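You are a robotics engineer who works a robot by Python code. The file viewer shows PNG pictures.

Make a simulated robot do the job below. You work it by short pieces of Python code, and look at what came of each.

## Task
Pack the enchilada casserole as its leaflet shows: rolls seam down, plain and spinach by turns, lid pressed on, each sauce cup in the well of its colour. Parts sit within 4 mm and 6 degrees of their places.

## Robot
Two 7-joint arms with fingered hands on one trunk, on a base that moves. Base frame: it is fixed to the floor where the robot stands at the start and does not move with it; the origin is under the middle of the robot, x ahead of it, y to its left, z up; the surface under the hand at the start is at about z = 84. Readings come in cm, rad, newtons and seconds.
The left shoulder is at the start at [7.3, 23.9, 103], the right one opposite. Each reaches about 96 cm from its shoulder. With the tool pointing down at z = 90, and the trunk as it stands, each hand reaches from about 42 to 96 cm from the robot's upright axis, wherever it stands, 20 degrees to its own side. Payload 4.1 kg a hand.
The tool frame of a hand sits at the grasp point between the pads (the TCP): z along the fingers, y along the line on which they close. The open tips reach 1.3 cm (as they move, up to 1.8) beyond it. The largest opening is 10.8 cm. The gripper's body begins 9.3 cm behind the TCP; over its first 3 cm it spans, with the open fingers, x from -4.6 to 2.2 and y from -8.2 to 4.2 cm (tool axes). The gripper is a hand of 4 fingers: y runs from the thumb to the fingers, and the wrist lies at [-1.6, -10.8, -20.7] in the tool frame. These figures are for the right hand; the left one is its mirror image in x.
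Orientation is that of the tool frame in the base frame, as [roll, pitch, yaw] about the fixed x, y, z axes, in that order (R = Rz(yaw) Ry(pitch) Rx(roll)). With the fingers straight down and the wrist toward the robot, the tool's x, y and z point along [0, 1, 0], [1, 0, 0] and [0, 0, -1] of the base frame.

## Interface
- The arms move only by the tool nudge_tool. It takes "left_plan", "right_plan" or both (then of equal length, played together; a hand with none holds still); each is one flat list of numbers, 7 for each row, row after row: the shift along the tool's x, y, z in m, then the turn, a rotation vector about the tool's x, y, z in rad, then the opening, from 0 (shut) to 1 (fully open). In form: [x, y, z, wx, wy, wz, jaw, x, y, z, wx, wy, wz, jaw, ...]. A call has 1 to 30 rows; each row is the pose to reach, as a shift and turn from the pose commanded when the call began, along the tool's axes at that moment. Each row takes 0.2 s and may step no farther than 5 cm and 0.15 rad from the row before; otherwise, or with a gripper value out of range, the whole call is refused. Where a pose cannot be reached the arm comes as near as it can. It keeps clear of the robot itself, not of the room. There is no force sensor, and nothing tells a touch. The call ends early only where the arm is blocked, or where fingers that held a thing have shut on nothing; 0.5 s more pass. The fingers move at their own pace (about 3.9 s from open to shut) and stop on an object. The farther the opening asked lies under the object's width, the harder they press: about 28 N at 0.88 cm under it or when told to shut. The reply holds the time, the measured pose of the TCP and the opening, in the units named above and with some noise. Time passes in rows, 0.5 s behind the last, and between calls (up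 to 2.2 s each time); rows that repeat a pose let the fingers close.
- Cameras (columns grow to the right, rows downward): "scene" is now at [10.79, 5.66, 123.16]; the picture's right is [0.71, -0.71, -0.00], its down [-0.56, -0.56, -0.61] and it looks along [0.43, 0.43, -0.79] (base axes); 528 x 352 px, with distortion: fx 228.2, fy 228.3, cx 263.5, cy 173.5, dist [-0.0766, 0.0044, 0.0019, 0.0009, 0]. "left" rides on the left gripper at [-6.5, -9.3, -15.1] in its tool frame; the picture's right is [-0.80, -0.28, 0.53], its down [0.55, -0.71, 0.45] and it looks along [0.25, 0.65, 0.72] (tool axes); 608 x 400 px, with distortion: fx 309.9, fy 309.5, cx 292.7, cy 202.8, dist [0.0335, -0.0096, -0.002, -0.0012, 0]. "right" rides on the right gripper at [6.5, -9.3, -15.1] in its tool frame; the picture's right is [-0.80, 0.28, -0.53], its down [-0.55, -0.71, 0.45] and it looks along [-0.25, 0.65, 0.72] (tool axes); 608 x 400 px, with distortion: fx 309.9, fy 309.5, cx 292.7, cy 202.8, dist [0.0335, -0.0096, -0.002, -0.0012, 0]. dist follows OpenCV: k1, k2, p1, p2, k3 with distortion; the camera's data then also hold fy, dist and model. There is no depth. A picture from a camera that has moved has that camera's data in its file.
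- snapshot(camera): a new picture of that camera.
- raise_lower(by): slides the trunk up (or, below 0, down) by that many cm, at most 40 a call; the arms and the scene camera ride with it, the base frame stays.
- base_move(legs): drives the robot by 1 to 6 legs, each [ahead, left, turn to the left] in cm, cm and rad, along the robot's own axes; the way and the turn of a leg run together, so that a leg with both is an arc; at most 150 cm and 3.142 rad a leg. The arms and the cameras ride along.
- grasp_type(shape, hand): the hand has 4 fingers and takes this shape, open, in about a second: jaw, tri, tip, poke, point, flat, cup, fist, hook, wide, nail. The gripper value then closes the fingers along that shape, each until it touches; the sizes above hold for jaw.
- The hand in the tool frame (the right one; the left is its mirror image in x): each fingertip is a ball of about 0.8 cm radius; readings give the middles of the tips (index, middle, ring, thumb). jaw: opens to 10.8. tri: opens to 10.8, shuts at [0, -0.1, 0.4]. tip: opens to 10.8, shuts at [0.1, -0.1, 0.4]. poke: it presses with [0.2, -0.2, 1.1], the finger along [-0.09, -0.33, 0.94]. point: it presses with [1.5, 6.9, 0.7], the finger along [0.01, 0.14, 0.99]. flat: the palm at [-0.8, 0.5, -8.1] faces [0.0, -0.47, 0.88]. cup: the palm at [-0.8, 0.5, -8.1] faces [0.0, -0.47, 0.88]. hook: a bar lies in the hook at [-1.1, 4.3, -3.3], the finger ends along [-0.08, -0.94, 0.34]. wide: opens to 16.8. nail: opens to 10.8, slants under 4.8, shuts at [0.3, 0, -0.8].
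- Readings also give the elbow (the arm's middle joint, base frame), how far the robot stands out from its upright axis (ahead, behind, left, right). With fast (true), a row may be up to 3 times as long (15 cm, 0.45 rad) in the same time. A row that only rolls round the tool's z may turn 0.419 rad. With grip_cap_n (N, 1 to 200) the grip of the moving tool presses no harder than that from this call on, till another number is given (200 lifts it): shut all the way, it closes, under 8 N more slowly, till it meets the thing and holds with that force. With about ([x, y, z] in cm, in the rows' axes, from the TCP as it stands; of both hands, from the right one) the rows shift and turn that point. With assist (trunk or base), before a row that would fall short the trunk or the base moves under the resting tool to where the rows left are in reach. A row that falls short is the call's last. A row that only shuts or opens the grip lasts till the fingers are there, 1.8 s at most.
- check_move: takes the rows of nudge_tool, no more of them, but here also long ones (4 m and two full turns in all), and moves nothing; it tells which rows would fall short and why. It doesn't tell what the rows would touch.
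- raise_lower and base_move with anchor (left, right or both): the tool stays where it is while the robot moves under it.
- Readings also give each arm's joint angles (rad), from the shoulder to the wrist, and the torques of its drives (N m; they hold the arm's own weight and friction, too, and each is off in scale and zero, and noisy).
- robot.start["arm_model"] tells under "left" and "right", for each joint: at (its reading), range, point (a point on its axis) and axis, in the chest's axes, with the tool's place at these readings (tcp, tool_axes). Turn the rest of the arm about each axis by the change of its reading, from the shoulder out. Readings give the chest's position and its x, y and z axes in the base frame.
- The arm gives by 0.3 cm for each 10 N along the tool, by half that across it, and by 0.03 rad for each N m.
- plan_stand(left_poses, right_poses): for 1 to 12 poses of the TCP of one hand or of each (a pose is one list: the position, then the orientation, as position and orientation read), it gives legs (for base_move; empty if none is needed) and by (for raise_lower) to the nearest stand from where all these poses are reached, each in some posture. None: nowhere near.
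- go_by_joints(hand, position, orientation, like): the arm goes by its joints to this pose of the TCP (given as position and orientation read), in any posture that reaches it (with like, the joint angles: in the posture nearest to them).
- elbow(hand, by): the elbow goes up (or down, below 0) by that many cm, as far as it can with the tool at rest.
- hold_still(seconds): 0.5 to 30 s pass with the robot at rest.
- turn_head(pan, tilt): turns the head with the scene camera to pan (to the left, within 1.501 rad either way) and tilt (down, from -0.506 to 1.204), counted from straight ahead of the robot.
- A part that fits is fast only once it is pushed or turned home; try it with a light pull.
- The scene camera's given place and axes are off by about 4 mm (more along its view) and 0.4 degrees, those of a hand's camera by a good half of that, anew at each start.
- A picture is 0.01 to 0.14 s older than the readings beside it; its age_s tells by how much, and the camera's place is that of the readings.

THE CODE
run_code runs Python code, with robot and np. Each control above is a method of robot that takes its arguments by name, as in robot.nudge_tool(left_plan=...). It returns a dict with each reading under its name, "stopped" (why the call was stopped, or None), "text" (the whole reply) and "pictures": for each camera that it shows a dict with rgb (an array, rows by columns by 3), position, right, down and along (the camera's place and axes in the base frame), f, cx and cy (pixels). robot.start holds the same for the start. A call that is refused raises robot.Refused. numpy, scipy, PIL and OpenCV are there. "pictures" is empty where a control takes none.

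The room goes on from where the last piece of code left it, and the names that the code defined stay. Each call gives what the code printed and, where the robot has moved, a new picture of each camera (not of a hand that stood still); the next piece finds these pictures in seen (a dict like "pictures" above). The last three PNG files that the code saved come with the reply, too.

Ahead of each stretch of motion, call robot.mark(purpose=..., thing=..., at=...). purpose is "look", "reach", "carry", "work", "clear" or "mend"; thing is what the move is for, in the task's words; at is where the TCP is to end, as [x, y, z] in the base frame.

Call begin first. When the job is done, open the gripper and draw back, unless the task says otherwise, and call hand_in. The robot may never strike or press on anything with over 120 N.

Request:
begin()

```text
The code runs in /workdir/runs/start0.
time_s: 0.0
left_position: [45.16, 52.34, 111.25]
left_orientation: [-3.139, 0.002, 1.571]
left_finger_gap: 10.75
left_shape: jaw
left_fingertips: [[-0.96, 6.16, 0.45], [0.99, 6.16, 0.4], [2.79, 6.15, 0.05], [0.71, -6.06, 0.13]]
left_joint angles: [0.136, 1.648, 0.698, 2.018, 1.688, -1.714, 0.529]
left_joint torques: [6.72, 19.25, 7.84, -1.04, -1.26, 0.71, -0.05]
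left_elbow: [10.62, 62.01, 108.46]
right_position: [67.33, 2.56, 110.41]
right_orientation: [-3.138, 0.002, 1.57]
right_finger_gap: 10.78
right_shape: jaw
right_fingertips: [[0.93, 6.11, 0.41], [-0.98, 6.19, 0.45], [-2.78, 6.17, 0.0], [-0.65, -6.11, 0.23]]
right_joint angles: [1.6, 0.394, -0.677, 1.58, 0.913, -2.018, 1.162]
right_joint torques: [24.83, 8.84, 6.37, -0.13, -1.31, 0.23, 0.2]
right_elbow: [47.2, -23.92, 109.1]
trunk travel left (down, up): [-53.6, 40.4]
robot x, y, heading: [-0.1, 0.12, -0.005]
stands out: [75.6, 28.9, 69.1, 31.5]
chest position: [0.46, 0.19, 102.84]
chest axes: [[1.0, 0.0, -0.0035], [0.0, 1.0, -0.0022], [0.0035, 0.0022, 1.0]]
head pan, tilt: [0.787, 0.908]
at 0 s; pictures: scene, right, left
```

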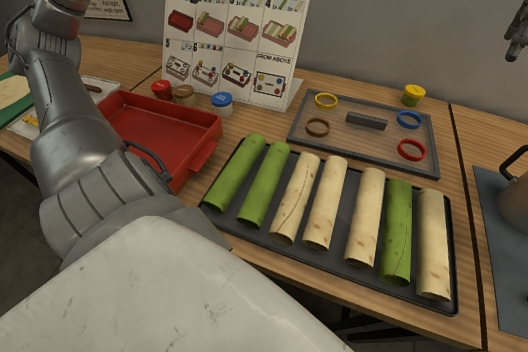

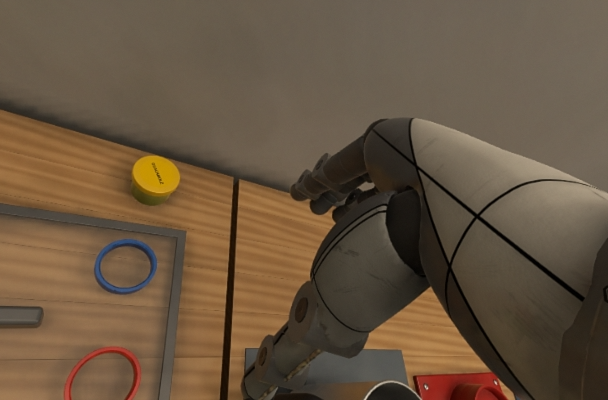

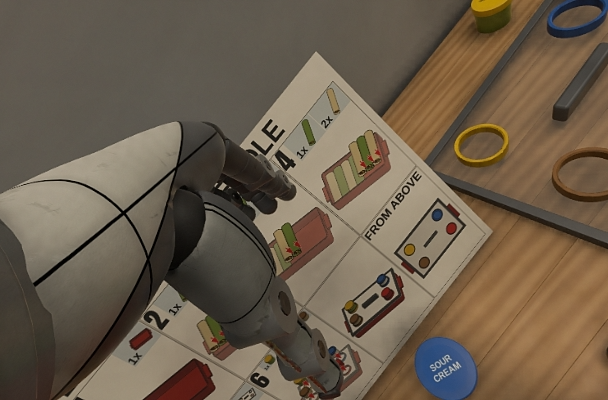

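```python
import cv2, json
from PIL import Image
P=robot.start['pictures']
for k,v in P.items():
    print(k,{a:b for a,b in v.items() if a!='rgb'})
print(robot.start.keys())
print(json.dumps(robot.start['arm_model'],default=lambda o:np.array(o).tolist()))
def up(p,name,box=None,s=3):
    im=p['rgb'] if isinstance(p,dict) else p
    if box: im=im[box[1]:box[3],box[0]:box[2]]
    im=cv2.resize(im,None,fx=s,fy=s,interpolation=cv2.INTER_CUBIC)
    Image.fromarray(im).save(name)
up(P['scene'],'a.png',None,3)
up(P['scene'],'b.png',(140,0,330,130),7)
up(P['left'],'c.png',(100,40,520,400),3)
```

```text
scene {'position': array([ 10.79,   5.66, 123.16]), 'right': array([ 0.7087, -0.7055, -0.0009]), 'down': array([-0.5581, -0.5598, -0.6125]), 'along': array([ 0.4316,  0.4345, -0.7905]), 'f': 228.2, 'cx': 263.5, 'cy': 173.5, 'fy': 228.3, 'dist': array([-0.0766,  0.0044,  0.0019,  0.0009,  0.    ]), 'model': 'radial', 'age_s': 0.03}
right {'position': array([ 58.05,   9.16, 125.6 ]), 'right': array([ 0.284, -0.797,  0.533]), 'down': array([-0.7052, -0.5503, -0.4471]), 'along': array([ 0.6496, -0.2489, -0.7183]), 'f': 309.9, 'cx': 292.7, 'cy': 202.8, 'fy': 309.5, 'dist': array([ 0.0335, -0.0096, -0.002 , -0.0012,  0.    ]), 'model': 'radial', 'age_s': 0.026}
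left {'position': array([ 35.95,  45.99, 126.38]), 'right': array([-0.2852, -0.7977, -0.5315]), 'down': array([-0.7053,  0.5501, -0.4472]), 'along': array([ 0.649 ,  0.2472, -0.7194]), 'f': 309.9, 'cx': 292.7, 'cy': 202.8, 'fy': 309.5, 'dist': array([ 0.0335, -0.0096, -0.002 , -0.0012,  0.    ]), 'model': 'radial', 'age_s': 0.041}
dict_keys(['stopped', 'text', 'time_s', 'left_position', 'left_orientation', 'left_finger_gap', 'left_shape', 'left_fingertips', 'left_joint angles', 'left_joint torques', 'left_elbow', 'right_position', 'right_orientation', 'right_finger_gap', 'right_shape', 'right_fingertips', 'right_joint angles', 'right_joint torques', 'right_elbow', 'trunk travel left (down, up)', 'robot x, y, heading', 'stands out', 'chest position', 'chest axes', 'head pan, tilt', 'pictures', 'arm_model'])
{"left": {"at": [0.13666, 1.64724, 0.69761, 2.01673, 1.68843, -1.71409, 0.52918], "range": [[-1.15192, 2.96706], [-0.40143, 2.56563], [-2.56563, 2.56563], [0.03491, 2.51327], [-2.86234, 2.86234], [-2.00713, 2.00713], [-3.00197, 3.00197]], "point": [[6.64, 16.34, 0.09], [6.93, 23.69, 0.13], [7.28, 35.13, 1.05], [10.19, 61.58, 5.54], [17.45, 59.01, 13.43], [33.37, 53.37, 29.59], [36.71, 53.38, 25.21]], "axis": [[0.0011, -0.9547, -0.2977], [0.9902, -0.0406, 0.1336], [-0.0299, -0.9963, -0.0806], [0.7407, 0.0321, -0.6711], [-0.5927, 0.5017, -0.6301], [-0.4013, -0.8622, -0.3091], [-0.6066, -0.0028, 0.795]], "slides": [false, false, false, false, false, false, false], "tcp": [44.32, 51.82, 8.95], "tool_axes": [[-0.0001, 1.0, 0.0034], [1.0, 0.0001, 0.006], [0.006, 0.0034, -1.0]]}, "right": {"at": [1.60134, 0.39375, -0.67666, 1.58022, 0.91281, -2.01725, 1.16221], "range": [[-1.15192, 2.96706], [-0.40143, 2.56563], [-2.56563, 2.56563], [0.03491, 2.51327], [-2.86234, 2.86234], [-2.00713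, 2.00713], [-3.00197, 3.00197]], "point": [[6.64, -16.8, 0.02], [8.8, -23.5, 2.15], [20.23, -24.42, 2.84], [47.0, -23.98, 6.23], [50.39, -15.49, 12.38], [55.67, 0.45, 28.65], [59.0, 0.46, 24.28]], "axis": [[-0.001, -0.956, 0.2934], [0.0339, -0.2933, -0.9554], [0.9949, -0.0807, 0.06], [-0.095, -0.5591, 0.8236], [0.0234, 0.8259, 0.5633], [0.7293, -0.3995, 0.5554], [0.6066, 0.0023, -0.795]], "slides": [false, false, false, false, false, false, false], "tcp": [66.61, 2.13, 8.03], "tool_axes": [[0.0005, 1.0, 0.0032], [1.0, -0.0005, 0.006], [0.006, 0.0032, -1.0]]}}
at 0 s; pictures: a.png, b.png, c.png
```

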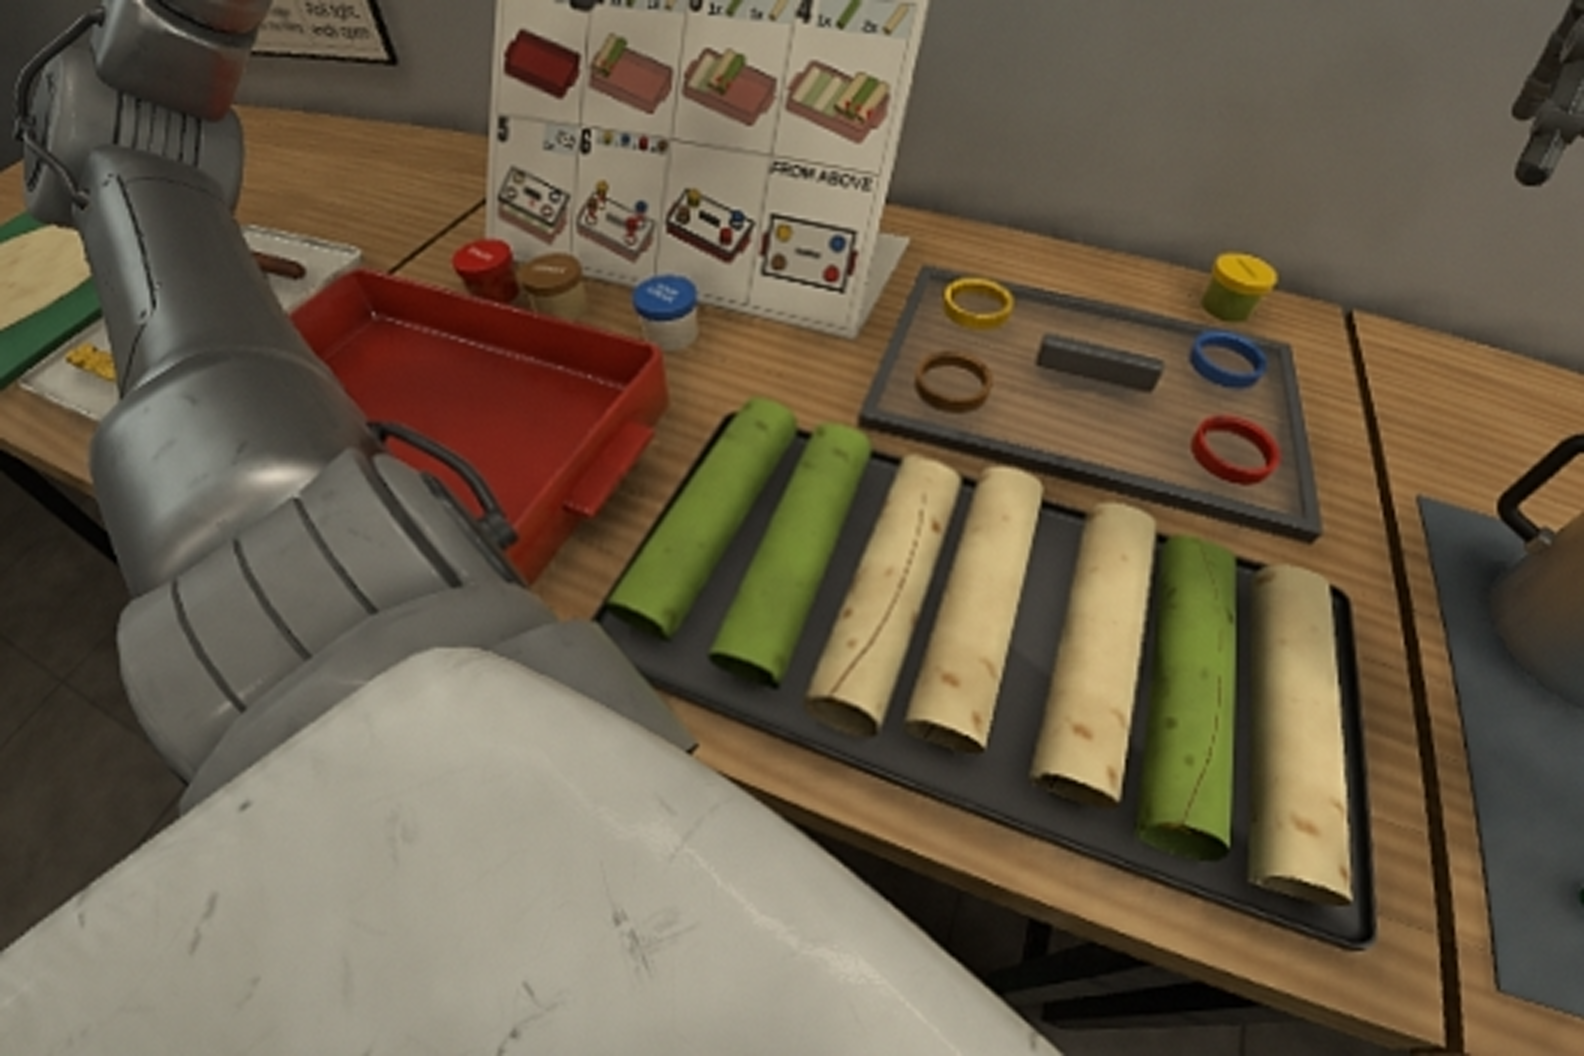

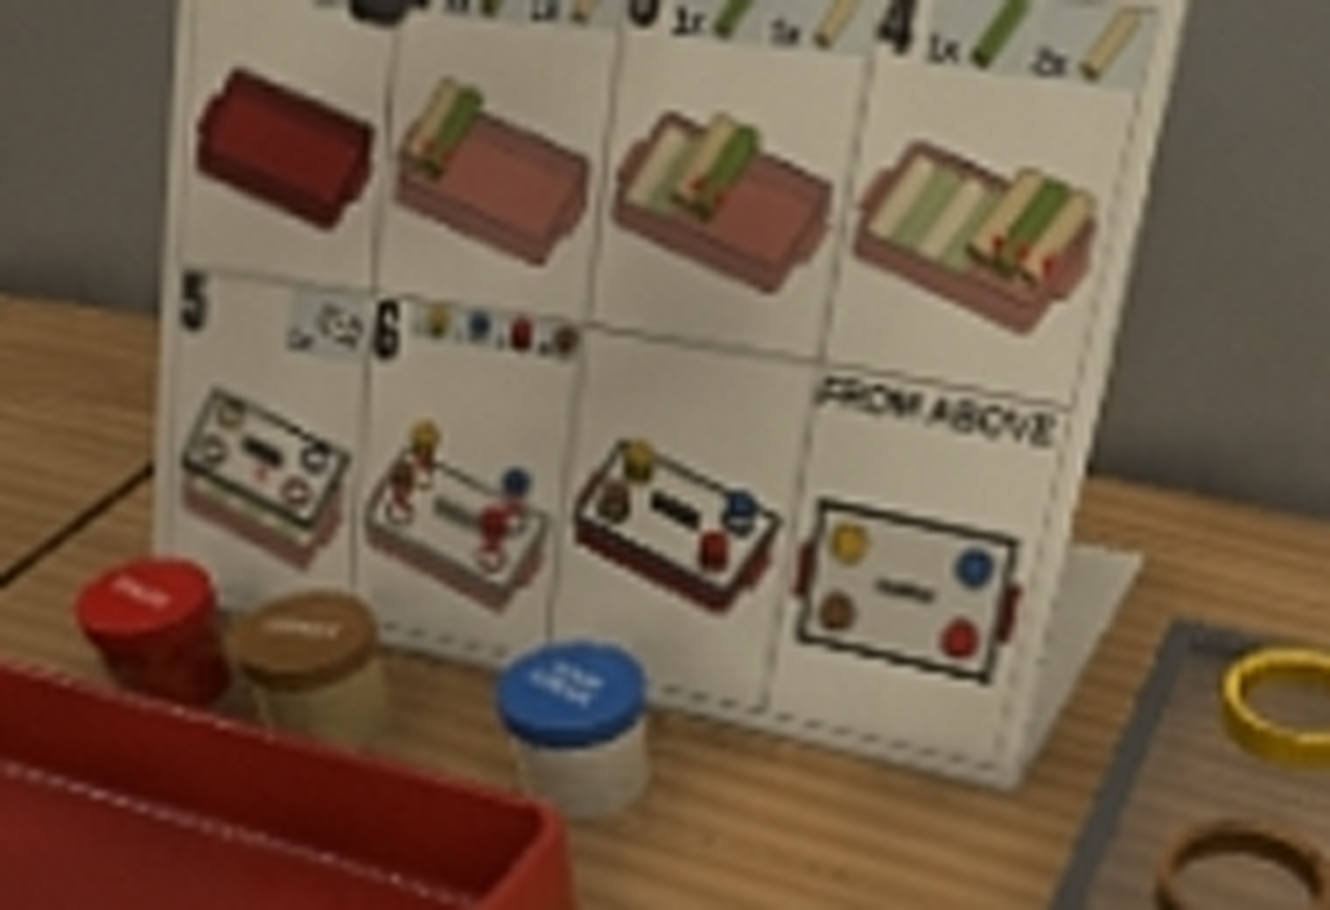

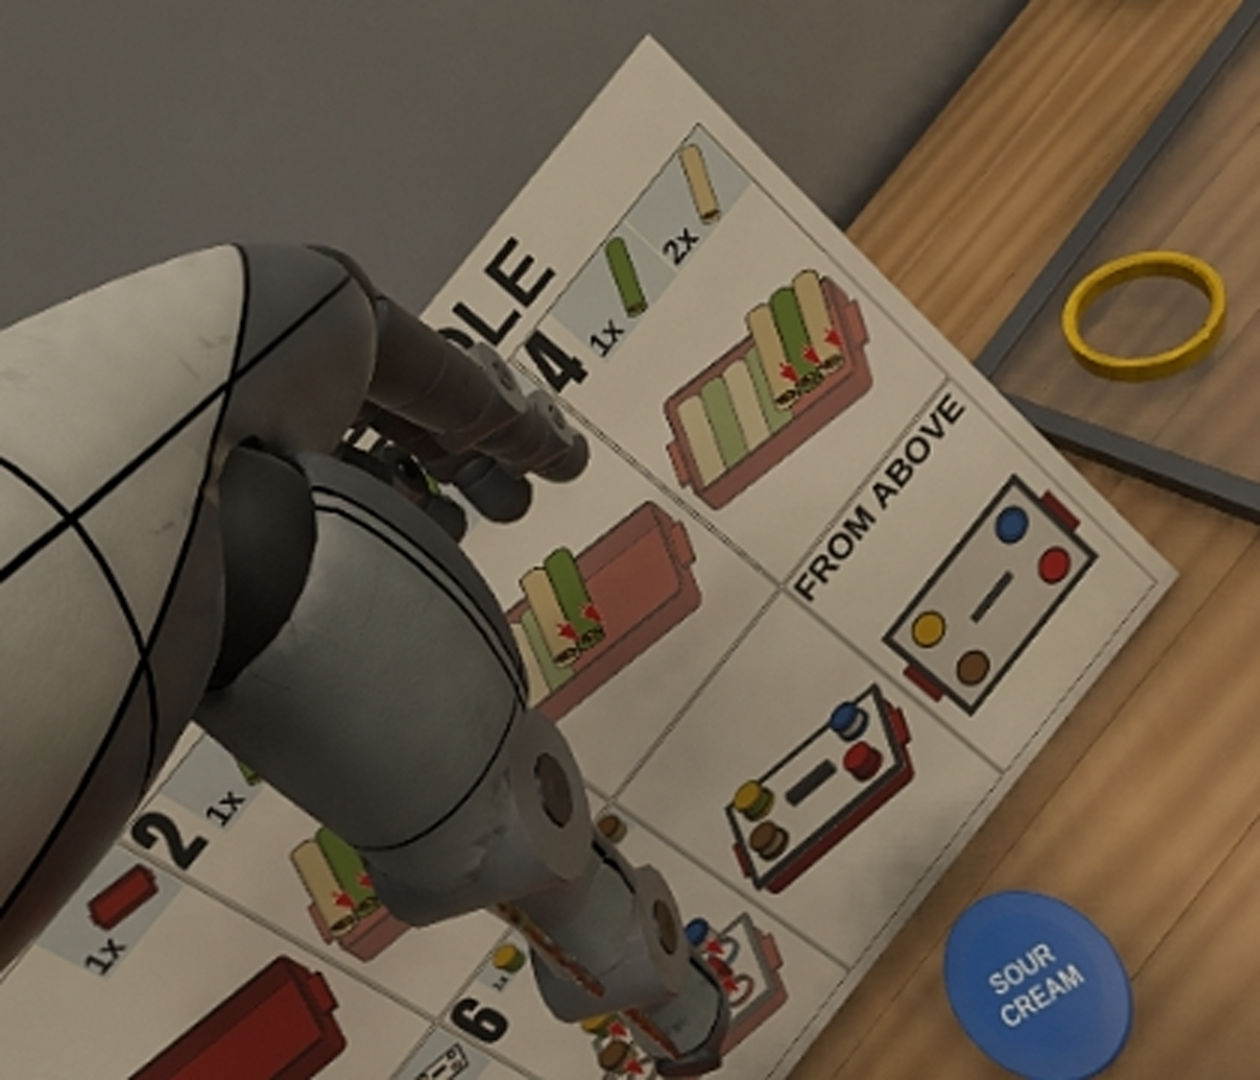

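```python
from scipy.spatial.transform import Rotation as Rot
def camR(p):
    R=np.array([p['right'],p['down'],p['along']],float)
    u,s,vt=np.linalg.svd(R); return u@vt
def Kof(p): return np.array([[p['f'],0,p['cx']],[0,p.get('fy',p['f']),p['cy']],[0,0,1.]])
def proj(p,X):
    X=np.atleast_2d(np.array(X,float)); Xc=(X-p['position'])@camR(p).T
    x=Xc[:,0]/Xc[:,2]; y=Xc[:,1]/Xc[:,2]; k1,k2,p1,p2,k3=p['dist']
    r2=x*x+y*y; rad=1+k1*r2+k2*r2**2+k3*r2**3
    xd=x*rad+2*p1*x*y+p2*(r2+2*x*x); yd=y*rad+p1*(r2+2*y*y)+2*p2*x*y
    uv=np.stack([p['f']*xd+p['cx'],p['fy']*yd+p['cy']],1)
    uv[(Xc[:,2]<=0.1)|(r2>4.5)]=-1e4
    return uv
def ray(p,uv):
    uv=np.atleast_2d(np.array(uv,float))
    n=cv2.undistortPointsIter(uv.reshape(-1,1,2),Kof(p),np.array(p['dist'],float),None,None,(3,100,1e-9)).reshape(-1,2)
    d=np.c_[n,np.ones(len(n))]@camR(p); return d/np.linalg.norm(d,axis=1)[:,None]
def onz(p,uv,z):
    d=ray(p,uv); t=(z-p['position'][2])/d[:,2]; return p['position']+d*t[:,None]
def tri(obs):
    A=np.zeros((3,3));b=np.zeros(3)
    for p,uv in obs:
        d=ray(p,uv)[0]; M=np.eye(3)-np.outer(d,d); A+=M; b+=M@p['position']
    X=np.linalg.solve(A,b)
    return X,[np.round(proj(p,X)[0]-uv,1) for p,uv in obs]
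def topview(p,z,xr,yr,res=20,name=None,grid=5):
    xs=np.arange(xr[1],xr[0],-1/res); ys=np.arange(yr[1],yr[0],-1/res)
    X,Y=np.meshgrid(xs,ys,indexing='ij')
    uv=proj(p,np.c_[X.ravel(),Y.ravel(),np.full(X.size,z)]).astype(np.float32)
    im=cv2.remap(p['rgb'],uv[:,0].reshape(X.shape),uv[:,1].reshape(X.shape),cv2.INTER_CUBIC)
    im=np.ascontiguousarray(im)
    if grid:
        ov=im.copy()
        for x in np.arange(np.ceil(xr[0]/grid)*grid,xr[1],grid):
            r=int(round((xr[1]-x)*res)); cv2.line(ov,(0,r),(im.shape[1],r),(0,255,255),1); cv2.putText(im,'%g'%x,(2,r-2),0,0.5,(255,255,255),1); cv2.putText(ov,'%g'%x,(2,r-2),0,0.5,(255,255,255),1)
        for y in np.arange(np.ceil(yr[0]/grid)*grid,yr[1],grid):
            c=int(round((yr[1]-y)*res)); cv2.line(ov,(c,0),(c,im.shape[0]),(0,255,255),1); cv2.putText(im,'%g'%y,(c+2,14),0,0.5,(255,255,255),1); cv2.putText(ov,'%g'%y,(c+2,14),0,0.5,(255,255,255),1)
        im=cv2.addWeighted(im,0.7,ov,0.3,0)
    if name: Image.fromarray(im).save(name)
    return im
def snap(cam,n=1):
    ps=[robot.snapshot(camera=cam)['pictures'][cam] for i in range(n)]
    p=dict(ps[-1]); p['rgb']=np.clip(np.mean([q['rgb'].astype(float) for q in ps],0)+.5,0,255).astype(np.uint8)
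    for k in ['position','right','down','along']: p[k]=np.mean([q[k] for q in ps],0)
    return p
r=robot.snapshot(camera='scene'); print(r['text'], r.keys())
S0=snap('scene',4);L0=snap('left',4);R0=snap('right',4)
print(S0['position'],S0['along'])
topview(S0,84,(10,85),(-15,80),14,'a.png')
up(S0,'b.png',(190,120,470,325),6)
# triangulate cups
print('yellow cup top',tri([(S0,(414.7,90.3)),(R0,(155.5,173.5))]))
print('blue cup top',tri([(S0,(221.5,97.5)),(L0,(447,368))]))
print('yellow ring',tri([(S0,(326,99.5)),(L0,(481.5,143))]))
print('blue ring',tri([(S0,(409.5,118)),(R0,(125.5,266))]))
```

```text
taken dict_keys(['stopped', 'text', 'taken', 'pictures'])
[ 10.79   5.66 123.16] [ 0.4316  0.4345 -0.7905]
yellow cup top (array([82.33543537, 15.55376601, 88.17572738]), [array([0.4, 0.2]), array([-0.9, -0.5])])
blue cup top (array([40.03369935, 50.60940946, 88.35620384]), [array([ 0.7, -0.1]), array([0.1, 2. ])])
yellow ring (array([61.36185403, 31.92977242, 86.56936677]), [array([ 0.2, -0.2]), array([0. , 0.6])])
blue ring (array([70.67465558, 11.65831785, 86.68553775]), [array([0.7, 0.3]), array([-1.7, -0.7])])
at 0 s; pictures: a.png, b.png
```

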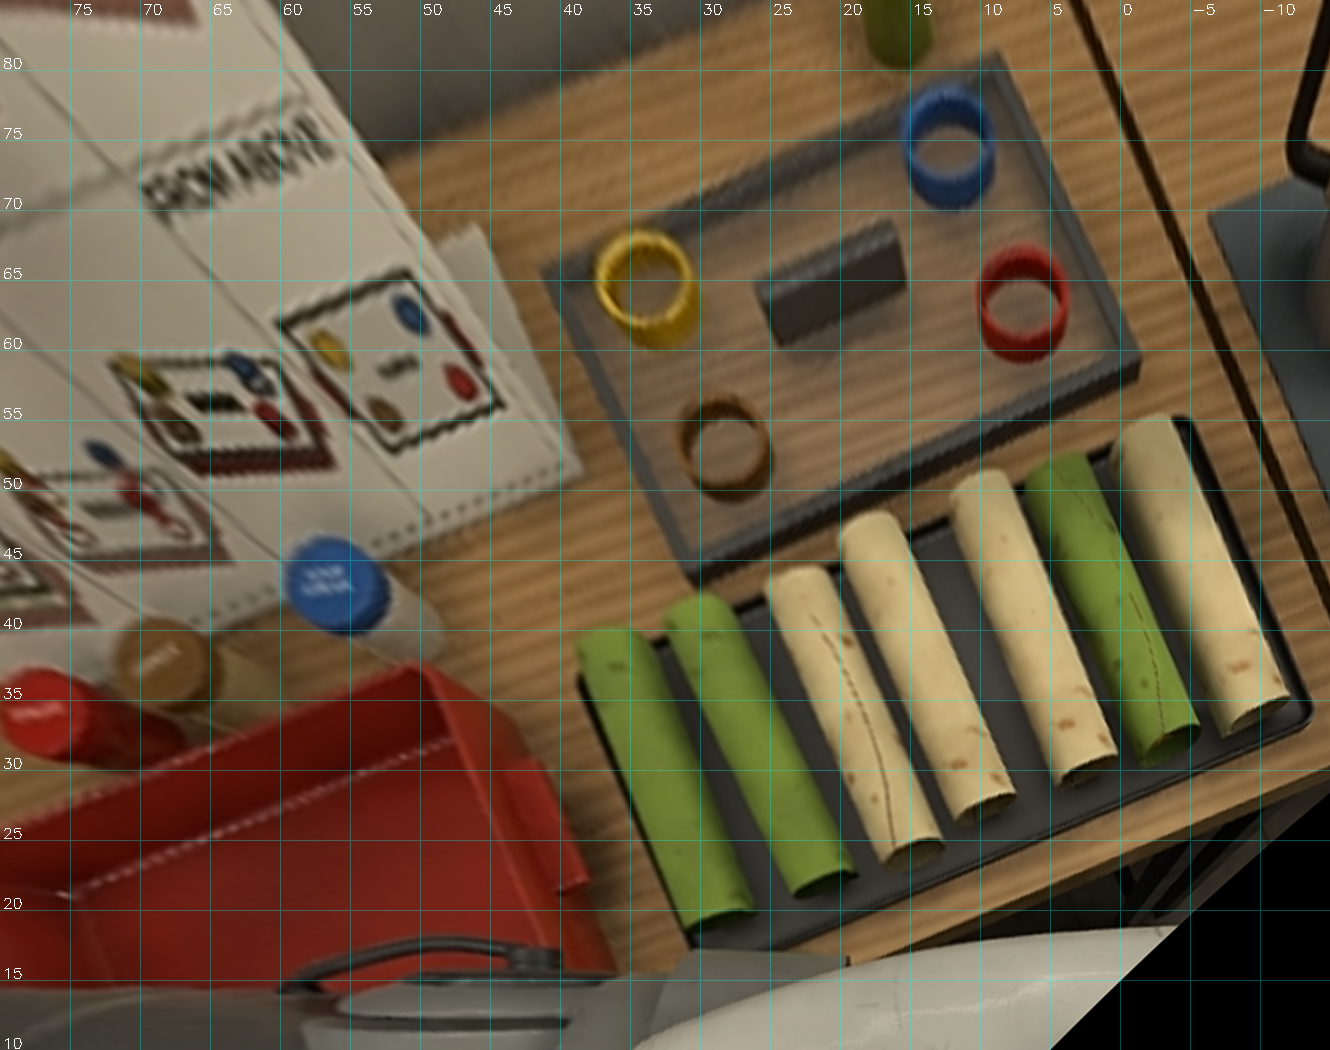

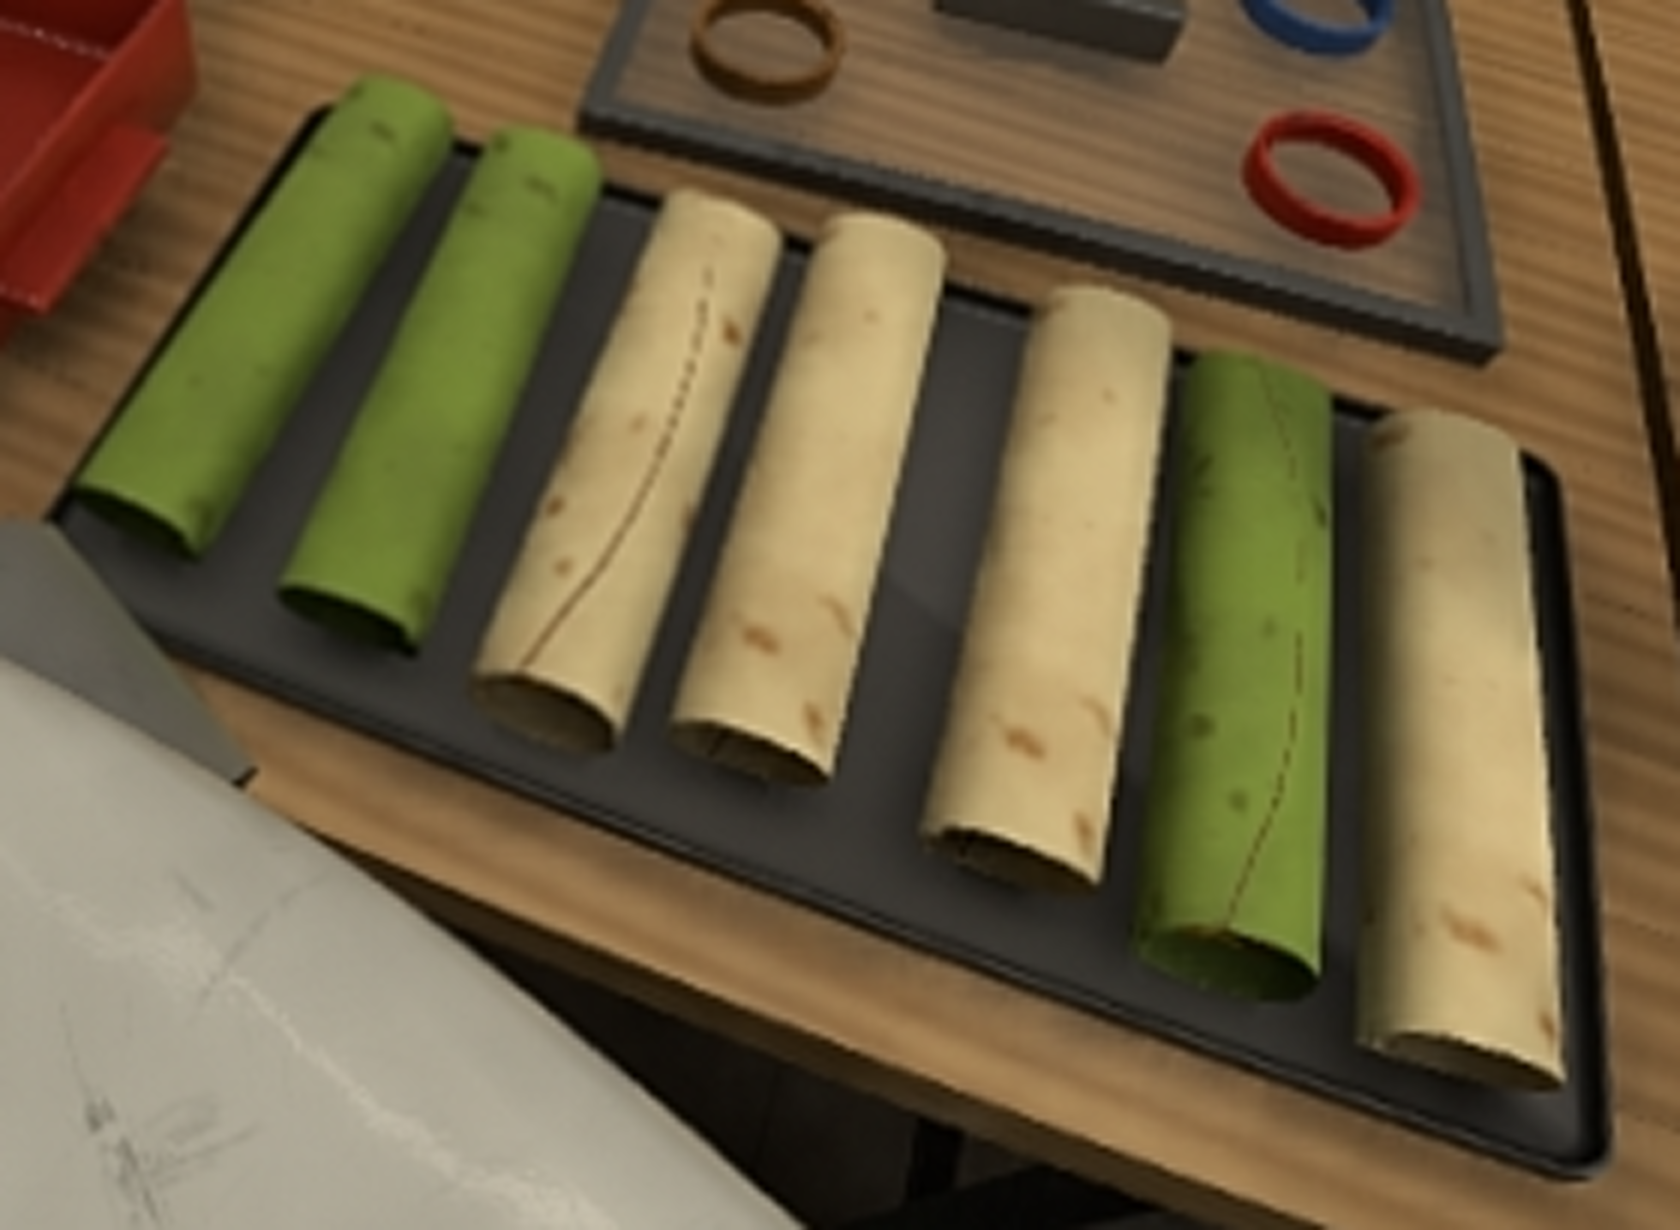

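```python
from scipy.optimize import least_squares
AM=robot.start['arm_model']
def fk(h,q,all=False):
    m=AM[h]; R=np.eye(3); t=np.zeros(3); pts=[]
    for i in range(7):
        a=np.array(m['axis'][i]); a=a/np.linalg.norm(a); p=np.array(m['point'][i])
        pts.append(R@p+t)
        Ri=Rot.from_rotvec(a*(q[i]-m['at'][i])).as_matrix()
        t=R@(p-Ri@p)+t; R=R@Ri
    T=R@np.array(m['tcp'])+t; Rt=R@np.array(m['tool_axes']).T
    return (T,Rt,pts) if all else (T,Rt)
print(fk('left',robot.start['left_joint angles']))
topview(S0,86.3,(14,58),(-14,42),28,'a.png',grid=2)
topview(S0,85.6,(40,84),(-4,44),28,'b.png',grid=2)
up(S0,'c.png',(85,70,245,205),9)
e=onz(S0,[(235,257),(481,349)],84); print(e, np.degrees(np.arctan2(*(e[0]-e[1])[[1,0]]))-90)
e=onz(S0,[(450.3,104),(484.5,349)],84); print(e, np.degrees(np.arctan2(*(e[0]-e[1])[[1,0]])))
```

```text
(array([44.30900959, 51.79924179,  8.95685538]), array([[ 3.86248193e-04,  9.99999680e-01,  6.04316196e-03],
       [ 9.99991083e-01, -3.98524144e-04,  5.40577739e-03],
       [ 5.40871252e-03,  6.04072061e-03, -9.99990909e-01]]))
[[ 16.02795426  17.86918915  84.        ]
 [ 31.86630077 -18.68891678  84.        ]] 23.424075264802752
[[ 92.41156541   5.77321816  84.        ]
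 [ 32.23538197 -19.14896557  84.        ]] 22.497068066029247
at 0 s; pictures: a.png, b.png, c.png
```

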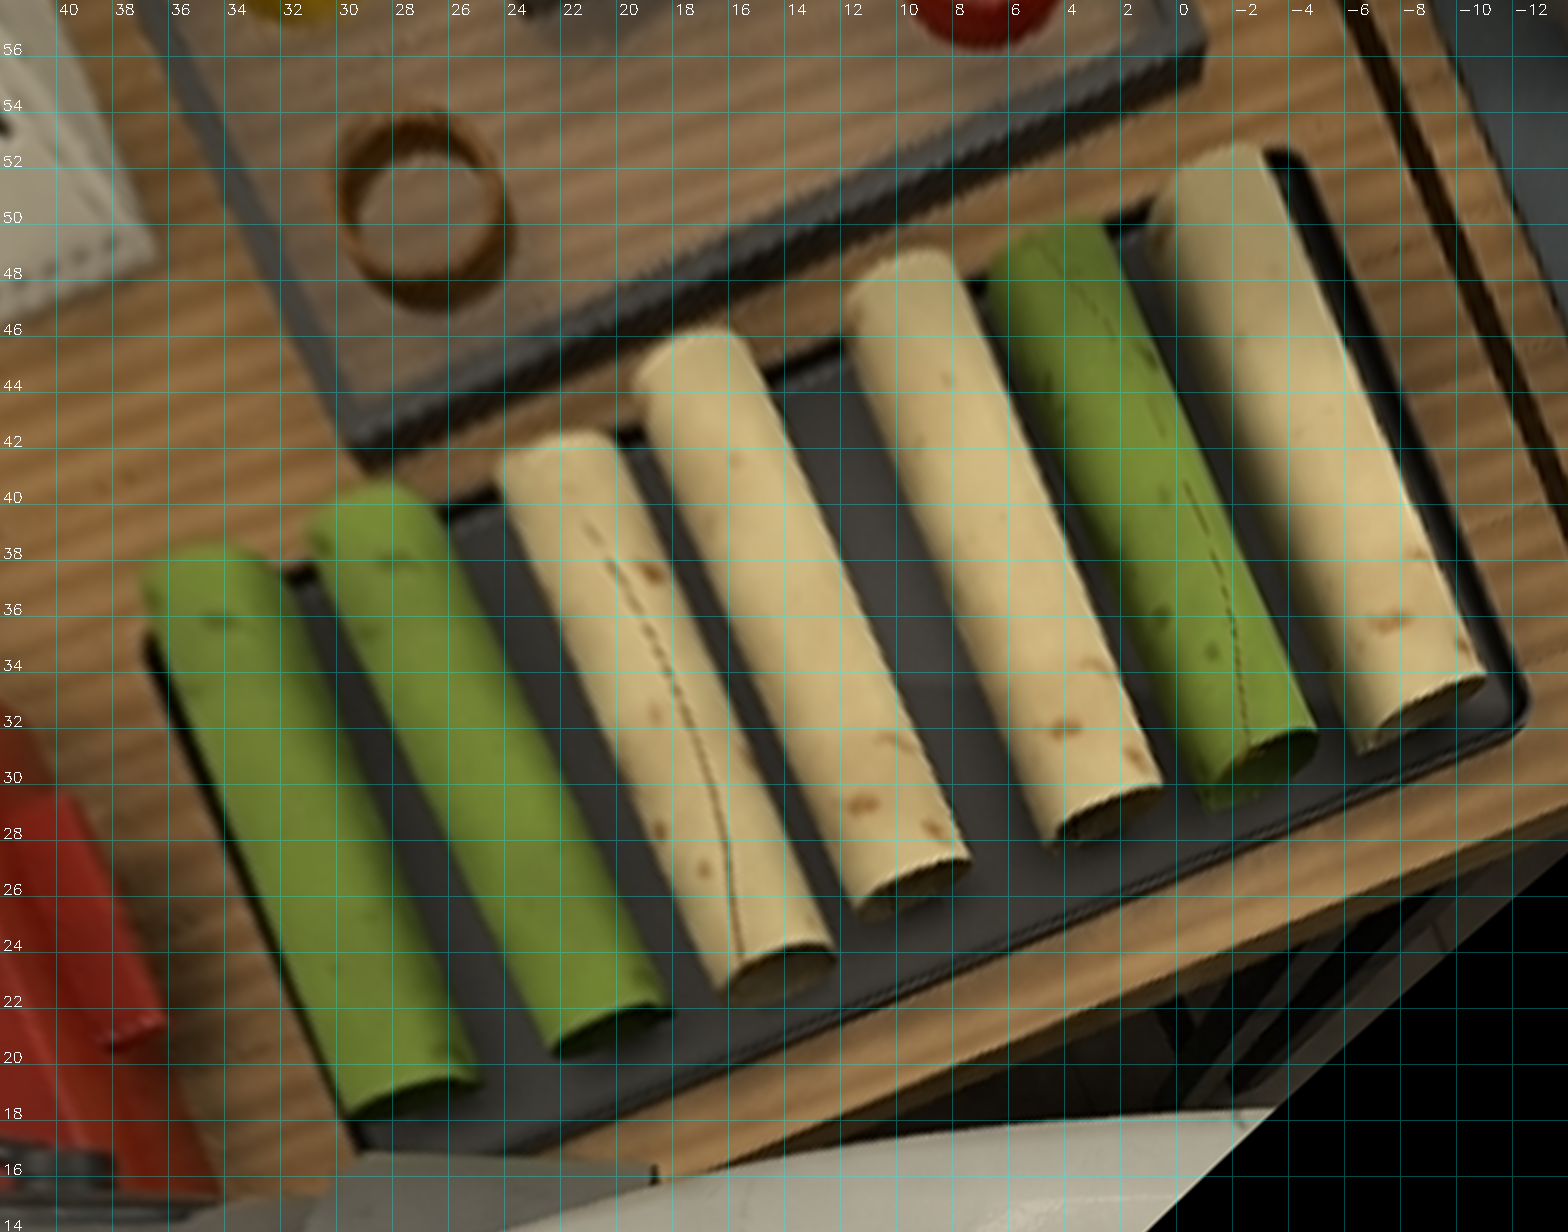

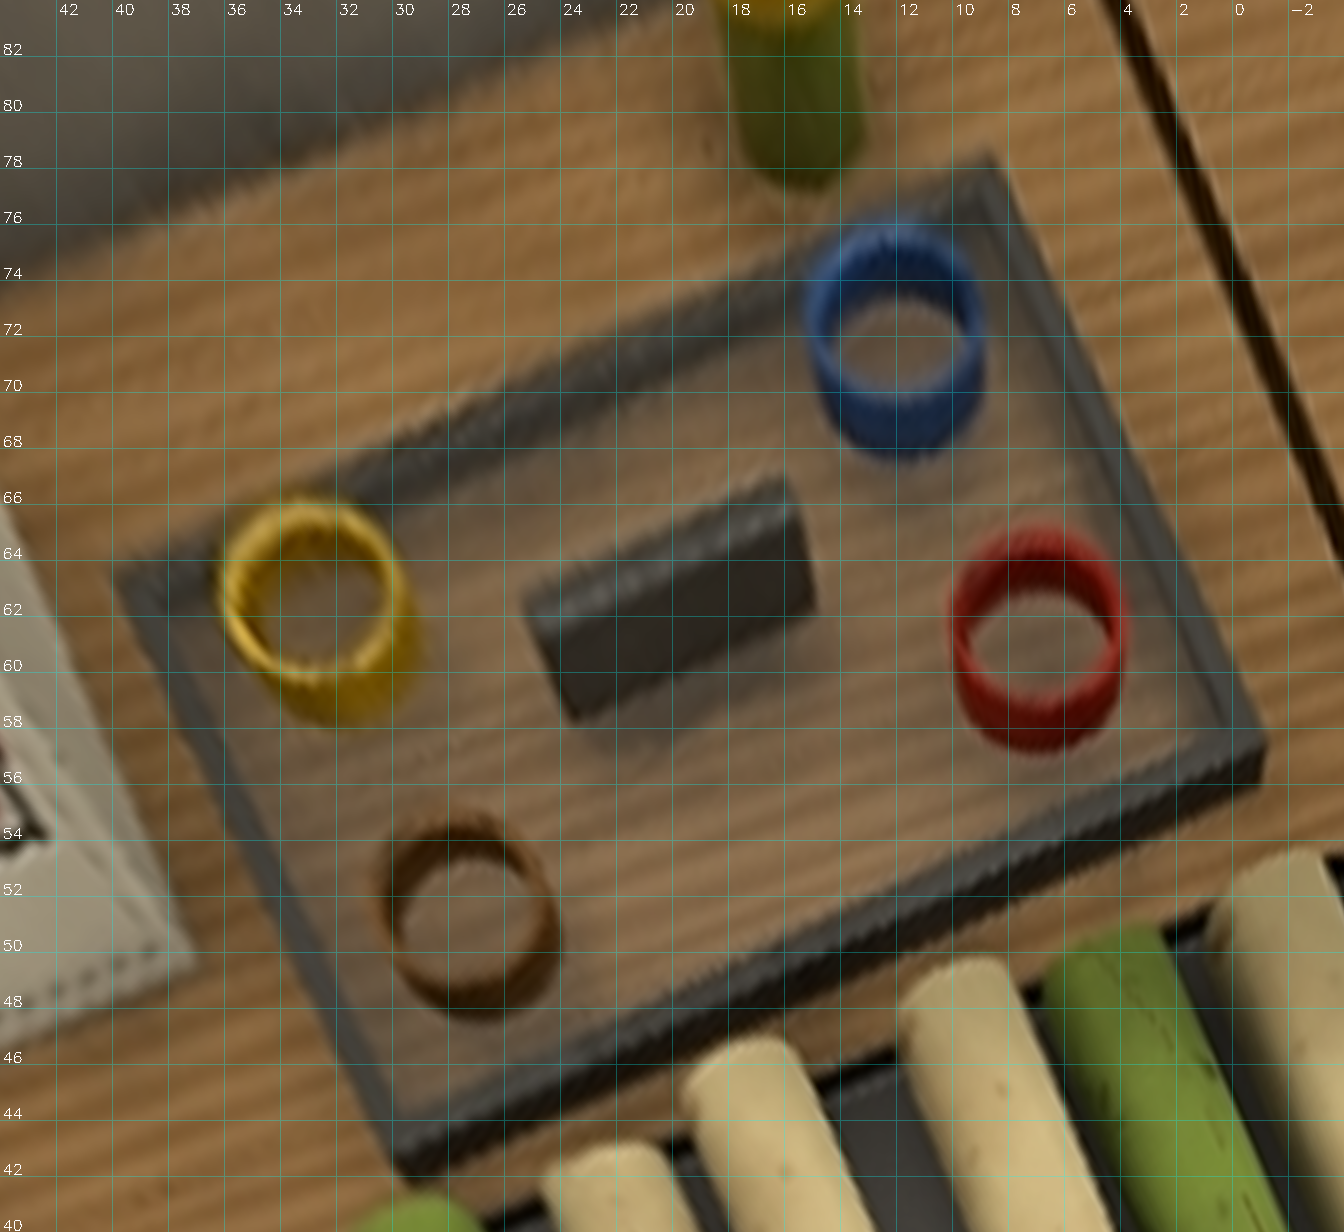

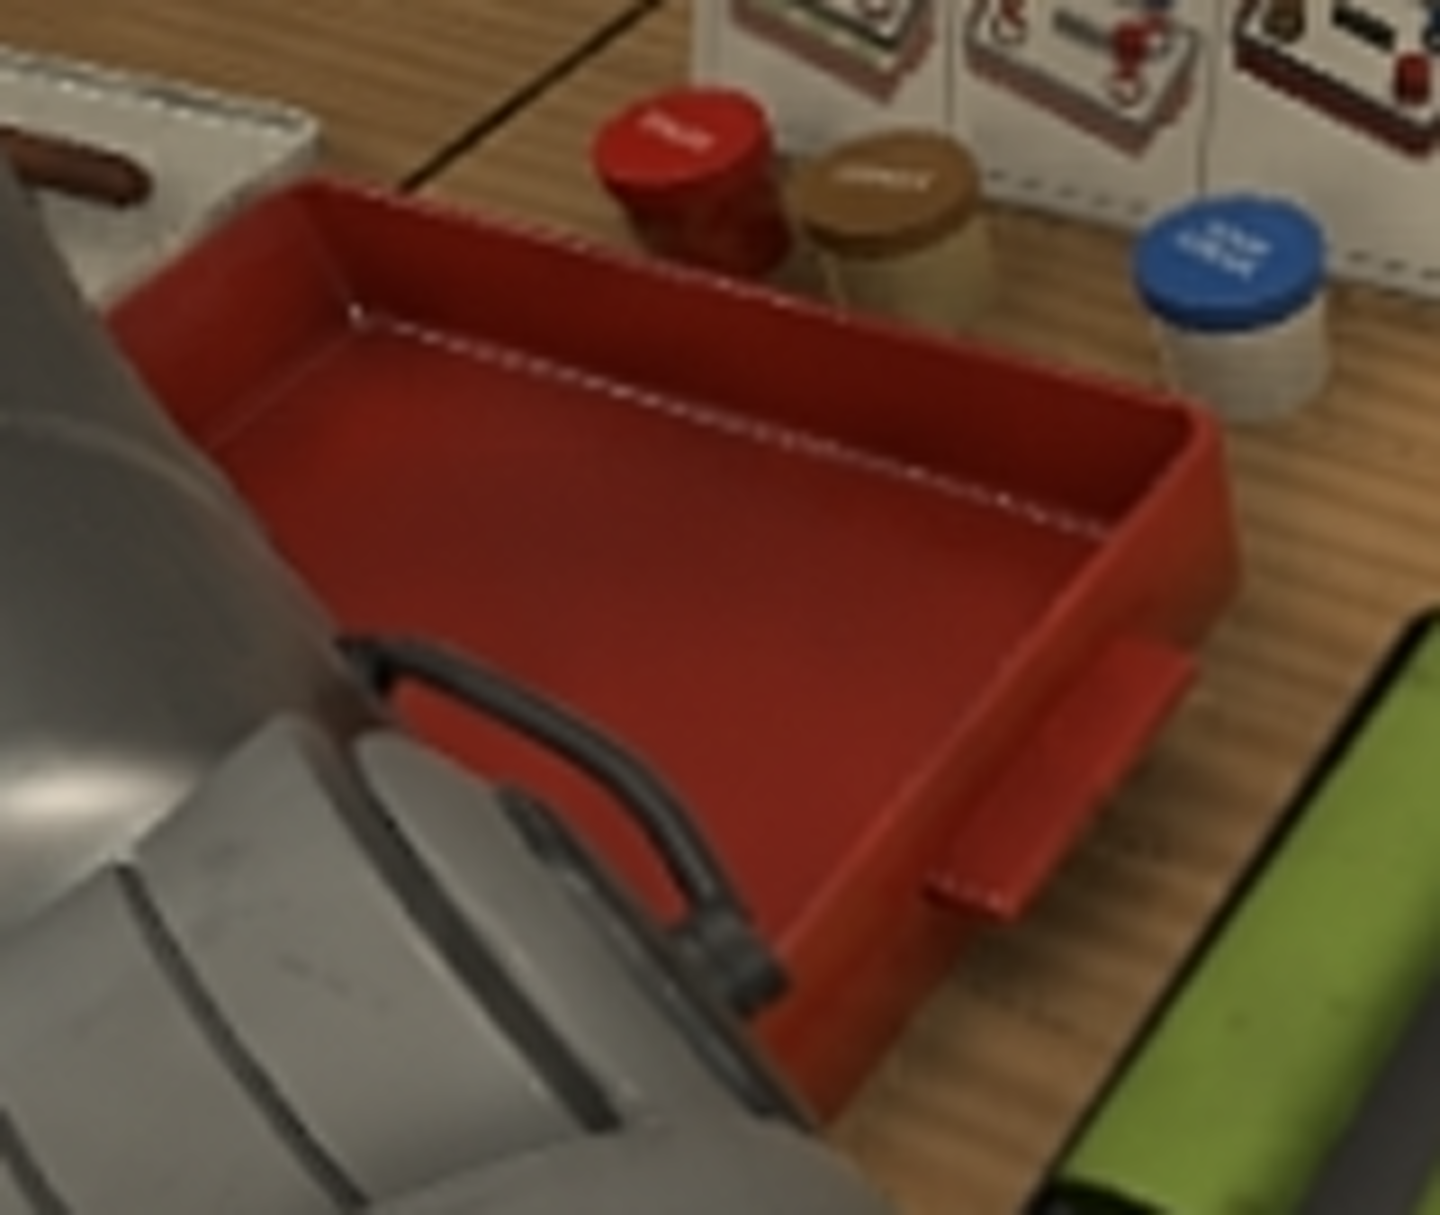

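```python
A=np.radians(23.0)
RT=Rot.from_euler('z',A).as_matrix()   # table->base
def t2b(X): return np.array(X,float)@RT.T
def b2t(X): return np.array(X,float)@RT
def T(p):
    q=dict(p)
    for k in ['position','right','down','along']: q[k]=b2t(p[k])
    return q
s0,l0,r0=T(S0),T(L0),T(R0)
topview(s0,86.0,(20,52),(-28,28),28,'a.png',grid=2)
topview(s0,89.0,(20,62),(20,66),28,'b.png',grid=2)
def Rx(d): return Rot.from_euler('x',d,degrees=True).as_matrix()
def Ry(d): return Rot.from_euler('y',d,degrees=True).as_matrix()
def Rz(d): return Rot.from_euler('z',d,degrees=True).as_matrix()
RD=np.array([[0,1,0],[1,0,0],[0,0,-1.]]).T
RL=Rz(-90)@RD; RR=Rz(90)@RD
def ik(h,pos,R,q0,w=0.3):
    rg=np.array(AM[h]['range']); mid=rg.mean(1); half=(rg[:,1]-rg[:,0])/2
    def f(q):
        P_,R_=fk(h,q)
        return np.r_[P_-pos,30*Rot.from_matrix(R_@R.T).as_rotvec(),w*((q-mid)/half)**3]
    s=least_squares(f,np.clip(q0,rg[:,0]+1e-3,rg[:,1]-1e-3),bounds=(rg[:,0],rg[:,1]),max_nfev=60)
    return s.x,np.linalg.norm(s.fun[:6]),np.min(half-abs(s.x-mid)),fk(h,s.x,True)[2][3]
for su,sv,dz in [(-10,8,15),(-10,8,25)]:
    c=np.array([su,sv,102.8+dz]); print('stand',c)
    for h,n,p,R in [('left','P7',(36,-21,86),RL),('left','G1',(36,19,86),RL),('left','d1',(37,56,86),RL),('left','d7',(37,31,86),RL),('left','d7up',(37,31,98),RL),
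        ('left','ho',(38,5,106),Rx(-90)@RL),('right','ho',(38,5,106),Rx(90)@RR),('left','ho60',(38,5,106),Rx(-60)@RL),('right','G6',(36,-15,86),RR),('right','P3',(36,6,86),RR),('left','lid',(64,-5,87),RD),('left','lidp',(37,44,92),RD),('left','red',(55,52,88),RD)]:
        q,e,m,el=ik(h,np.array(p)-c,R,np.array([0.6,0.6,-0.3,1.6,1.0,-1.0,0.5]))
        print(h,n,np.round(q,2),round(e,2),round(m,2),np.round(el+c))
```

```text
stand [-10.    8.  117.8]
left P7 [ 1.37  0.12 -1.43  1.64  1.15 -0.83  0.29] 0.0 0.53 [ 35.  24. 110.]
left G1 [ 0.79  1.03 -0.98  2.31  1.38 -1.02 -0.27] 0.0 0.21 [ 21.  60. 106.]
left d1 [ 0.28  1.43 -0.36  1.76  2.06 -1.33 -1.35] 0.0 0.67 [  5.  69. 113.]
left d7 [ 0.62  1.25 -0.77  2.23  1.67 -1.03 -0.64] 0.0 0.28 [ 14.  65. 110.]
left d7up [ 0.8   1.36 -0.64  2.28  1.92 -1.14 -0.56] 0.0 0.23 [ 15.  66. 116.]
left ho [ 0.25  0.13 -0.09  2.02  2.19 -1.01 -1.12] 0.0 0.5 [10. 36. 82.]
right ho [ 0.22  0.15  0.04  2.02  2.24 -1.11 -1.05] 0.0 0.49 [  9. -22.  82.]
left ho60 [ 0.45  0.46 -0.27  2.22  1.78 -0.89 -0.6 ] 0.0 0.29 [17. 46. 88.]
right G6 [ 0.6   1.25 -0.75  2.27  1.65 -1.04 -0.61] 0.0 0.25 [ 13. -50. 109.]
right P3 [ 0.95  0.83 -1.16  2.26  1.22 -1.   -0.03] 0.0 0.26 [ 27. -38. 106.]
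left lid [ 1.4   0.19 -1.47  1.2   0.79 -1.21  1.49] 0.0 0.59 [ 36.  26. 112.]
left lidp [ 0.15  1.5  -0.47  2.51  0.66 -1.14  1.21] 0.07 0.0 [  2.  70. 115.]
left red [ 0.56  1.27 -0.71  1.87  0.87 -0.99  0.79] 0.0 0.65 [ 12.  66. 110.]
stand [-10.    8.  127.8]
left P7 [ 1.17  0.04 -1.47  1.48  1.03 -0.78  0.16] 0.0 0.44 [ 32.  23. 112.]
left G1 [ 0.65  0.93 -1.06  2.16  1.23 -0.94 -0.39] 0.0 0.35 [ 19.  58. 111.]
left d1 [ 0.26  1.28 -0.46  1.64  1.93 -1.27 -1.46] 0.0 0.74 [  6.  67. 117.]
left d7 [ 0.52  1.13 -0.88  2.1   1.52 -0.95 -0.75] 0.0 0.42 [ 13.  64. 114.]
left d7up [ 0.65  1.27 -0.75  2.25  1.71 -1.05 -0.62] 0.0 0.27 [ 14.  66. 121.]
left ho [ 0.18  0.1  -0.1   1.79  2.27 -1.21 -1.36] 0.0 0.5 [ 7. 35. 91.]
right ho [ 0.16  0.13  0.02  1.8   2.31 -1.3  -1.29] 0.0 0.54 [  6. -21.  91.]
left ho60 [ 0.31  0.4  -0.3   2.09  1.86 -0.97 -0.9 ] 0.0 0.43 [12. 45. 95.]
right G6 [ 0.5   1.14 -0.88  2.13  1.49 -0.95 -0.72] 0.0 0.38 [ 13. -48. 114.]
right P3 [ 0.76  0.73 -1.19  2.11  1.07 -0.96 -0.18] 0.0 0.41 [ 24. -36. 108.]
left lid [ 1.22  0.07 -1.45  0.98  0.62 -1.1   1.44] 0.0 0.47 [ 33.  24. 114.]
left lidp [ 0.24  1.45 -0.9   2.37  0.32 -0.97  1.36] 0.01 0.15 [  3.  69. 122.]
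left red [ 0.46  1.13 -0.75  1.73  0.71 -0.86  0.78] 0.0 0.79 [ 12.  64. 114.]
at 0 s; pictures: a.png, b.png
```

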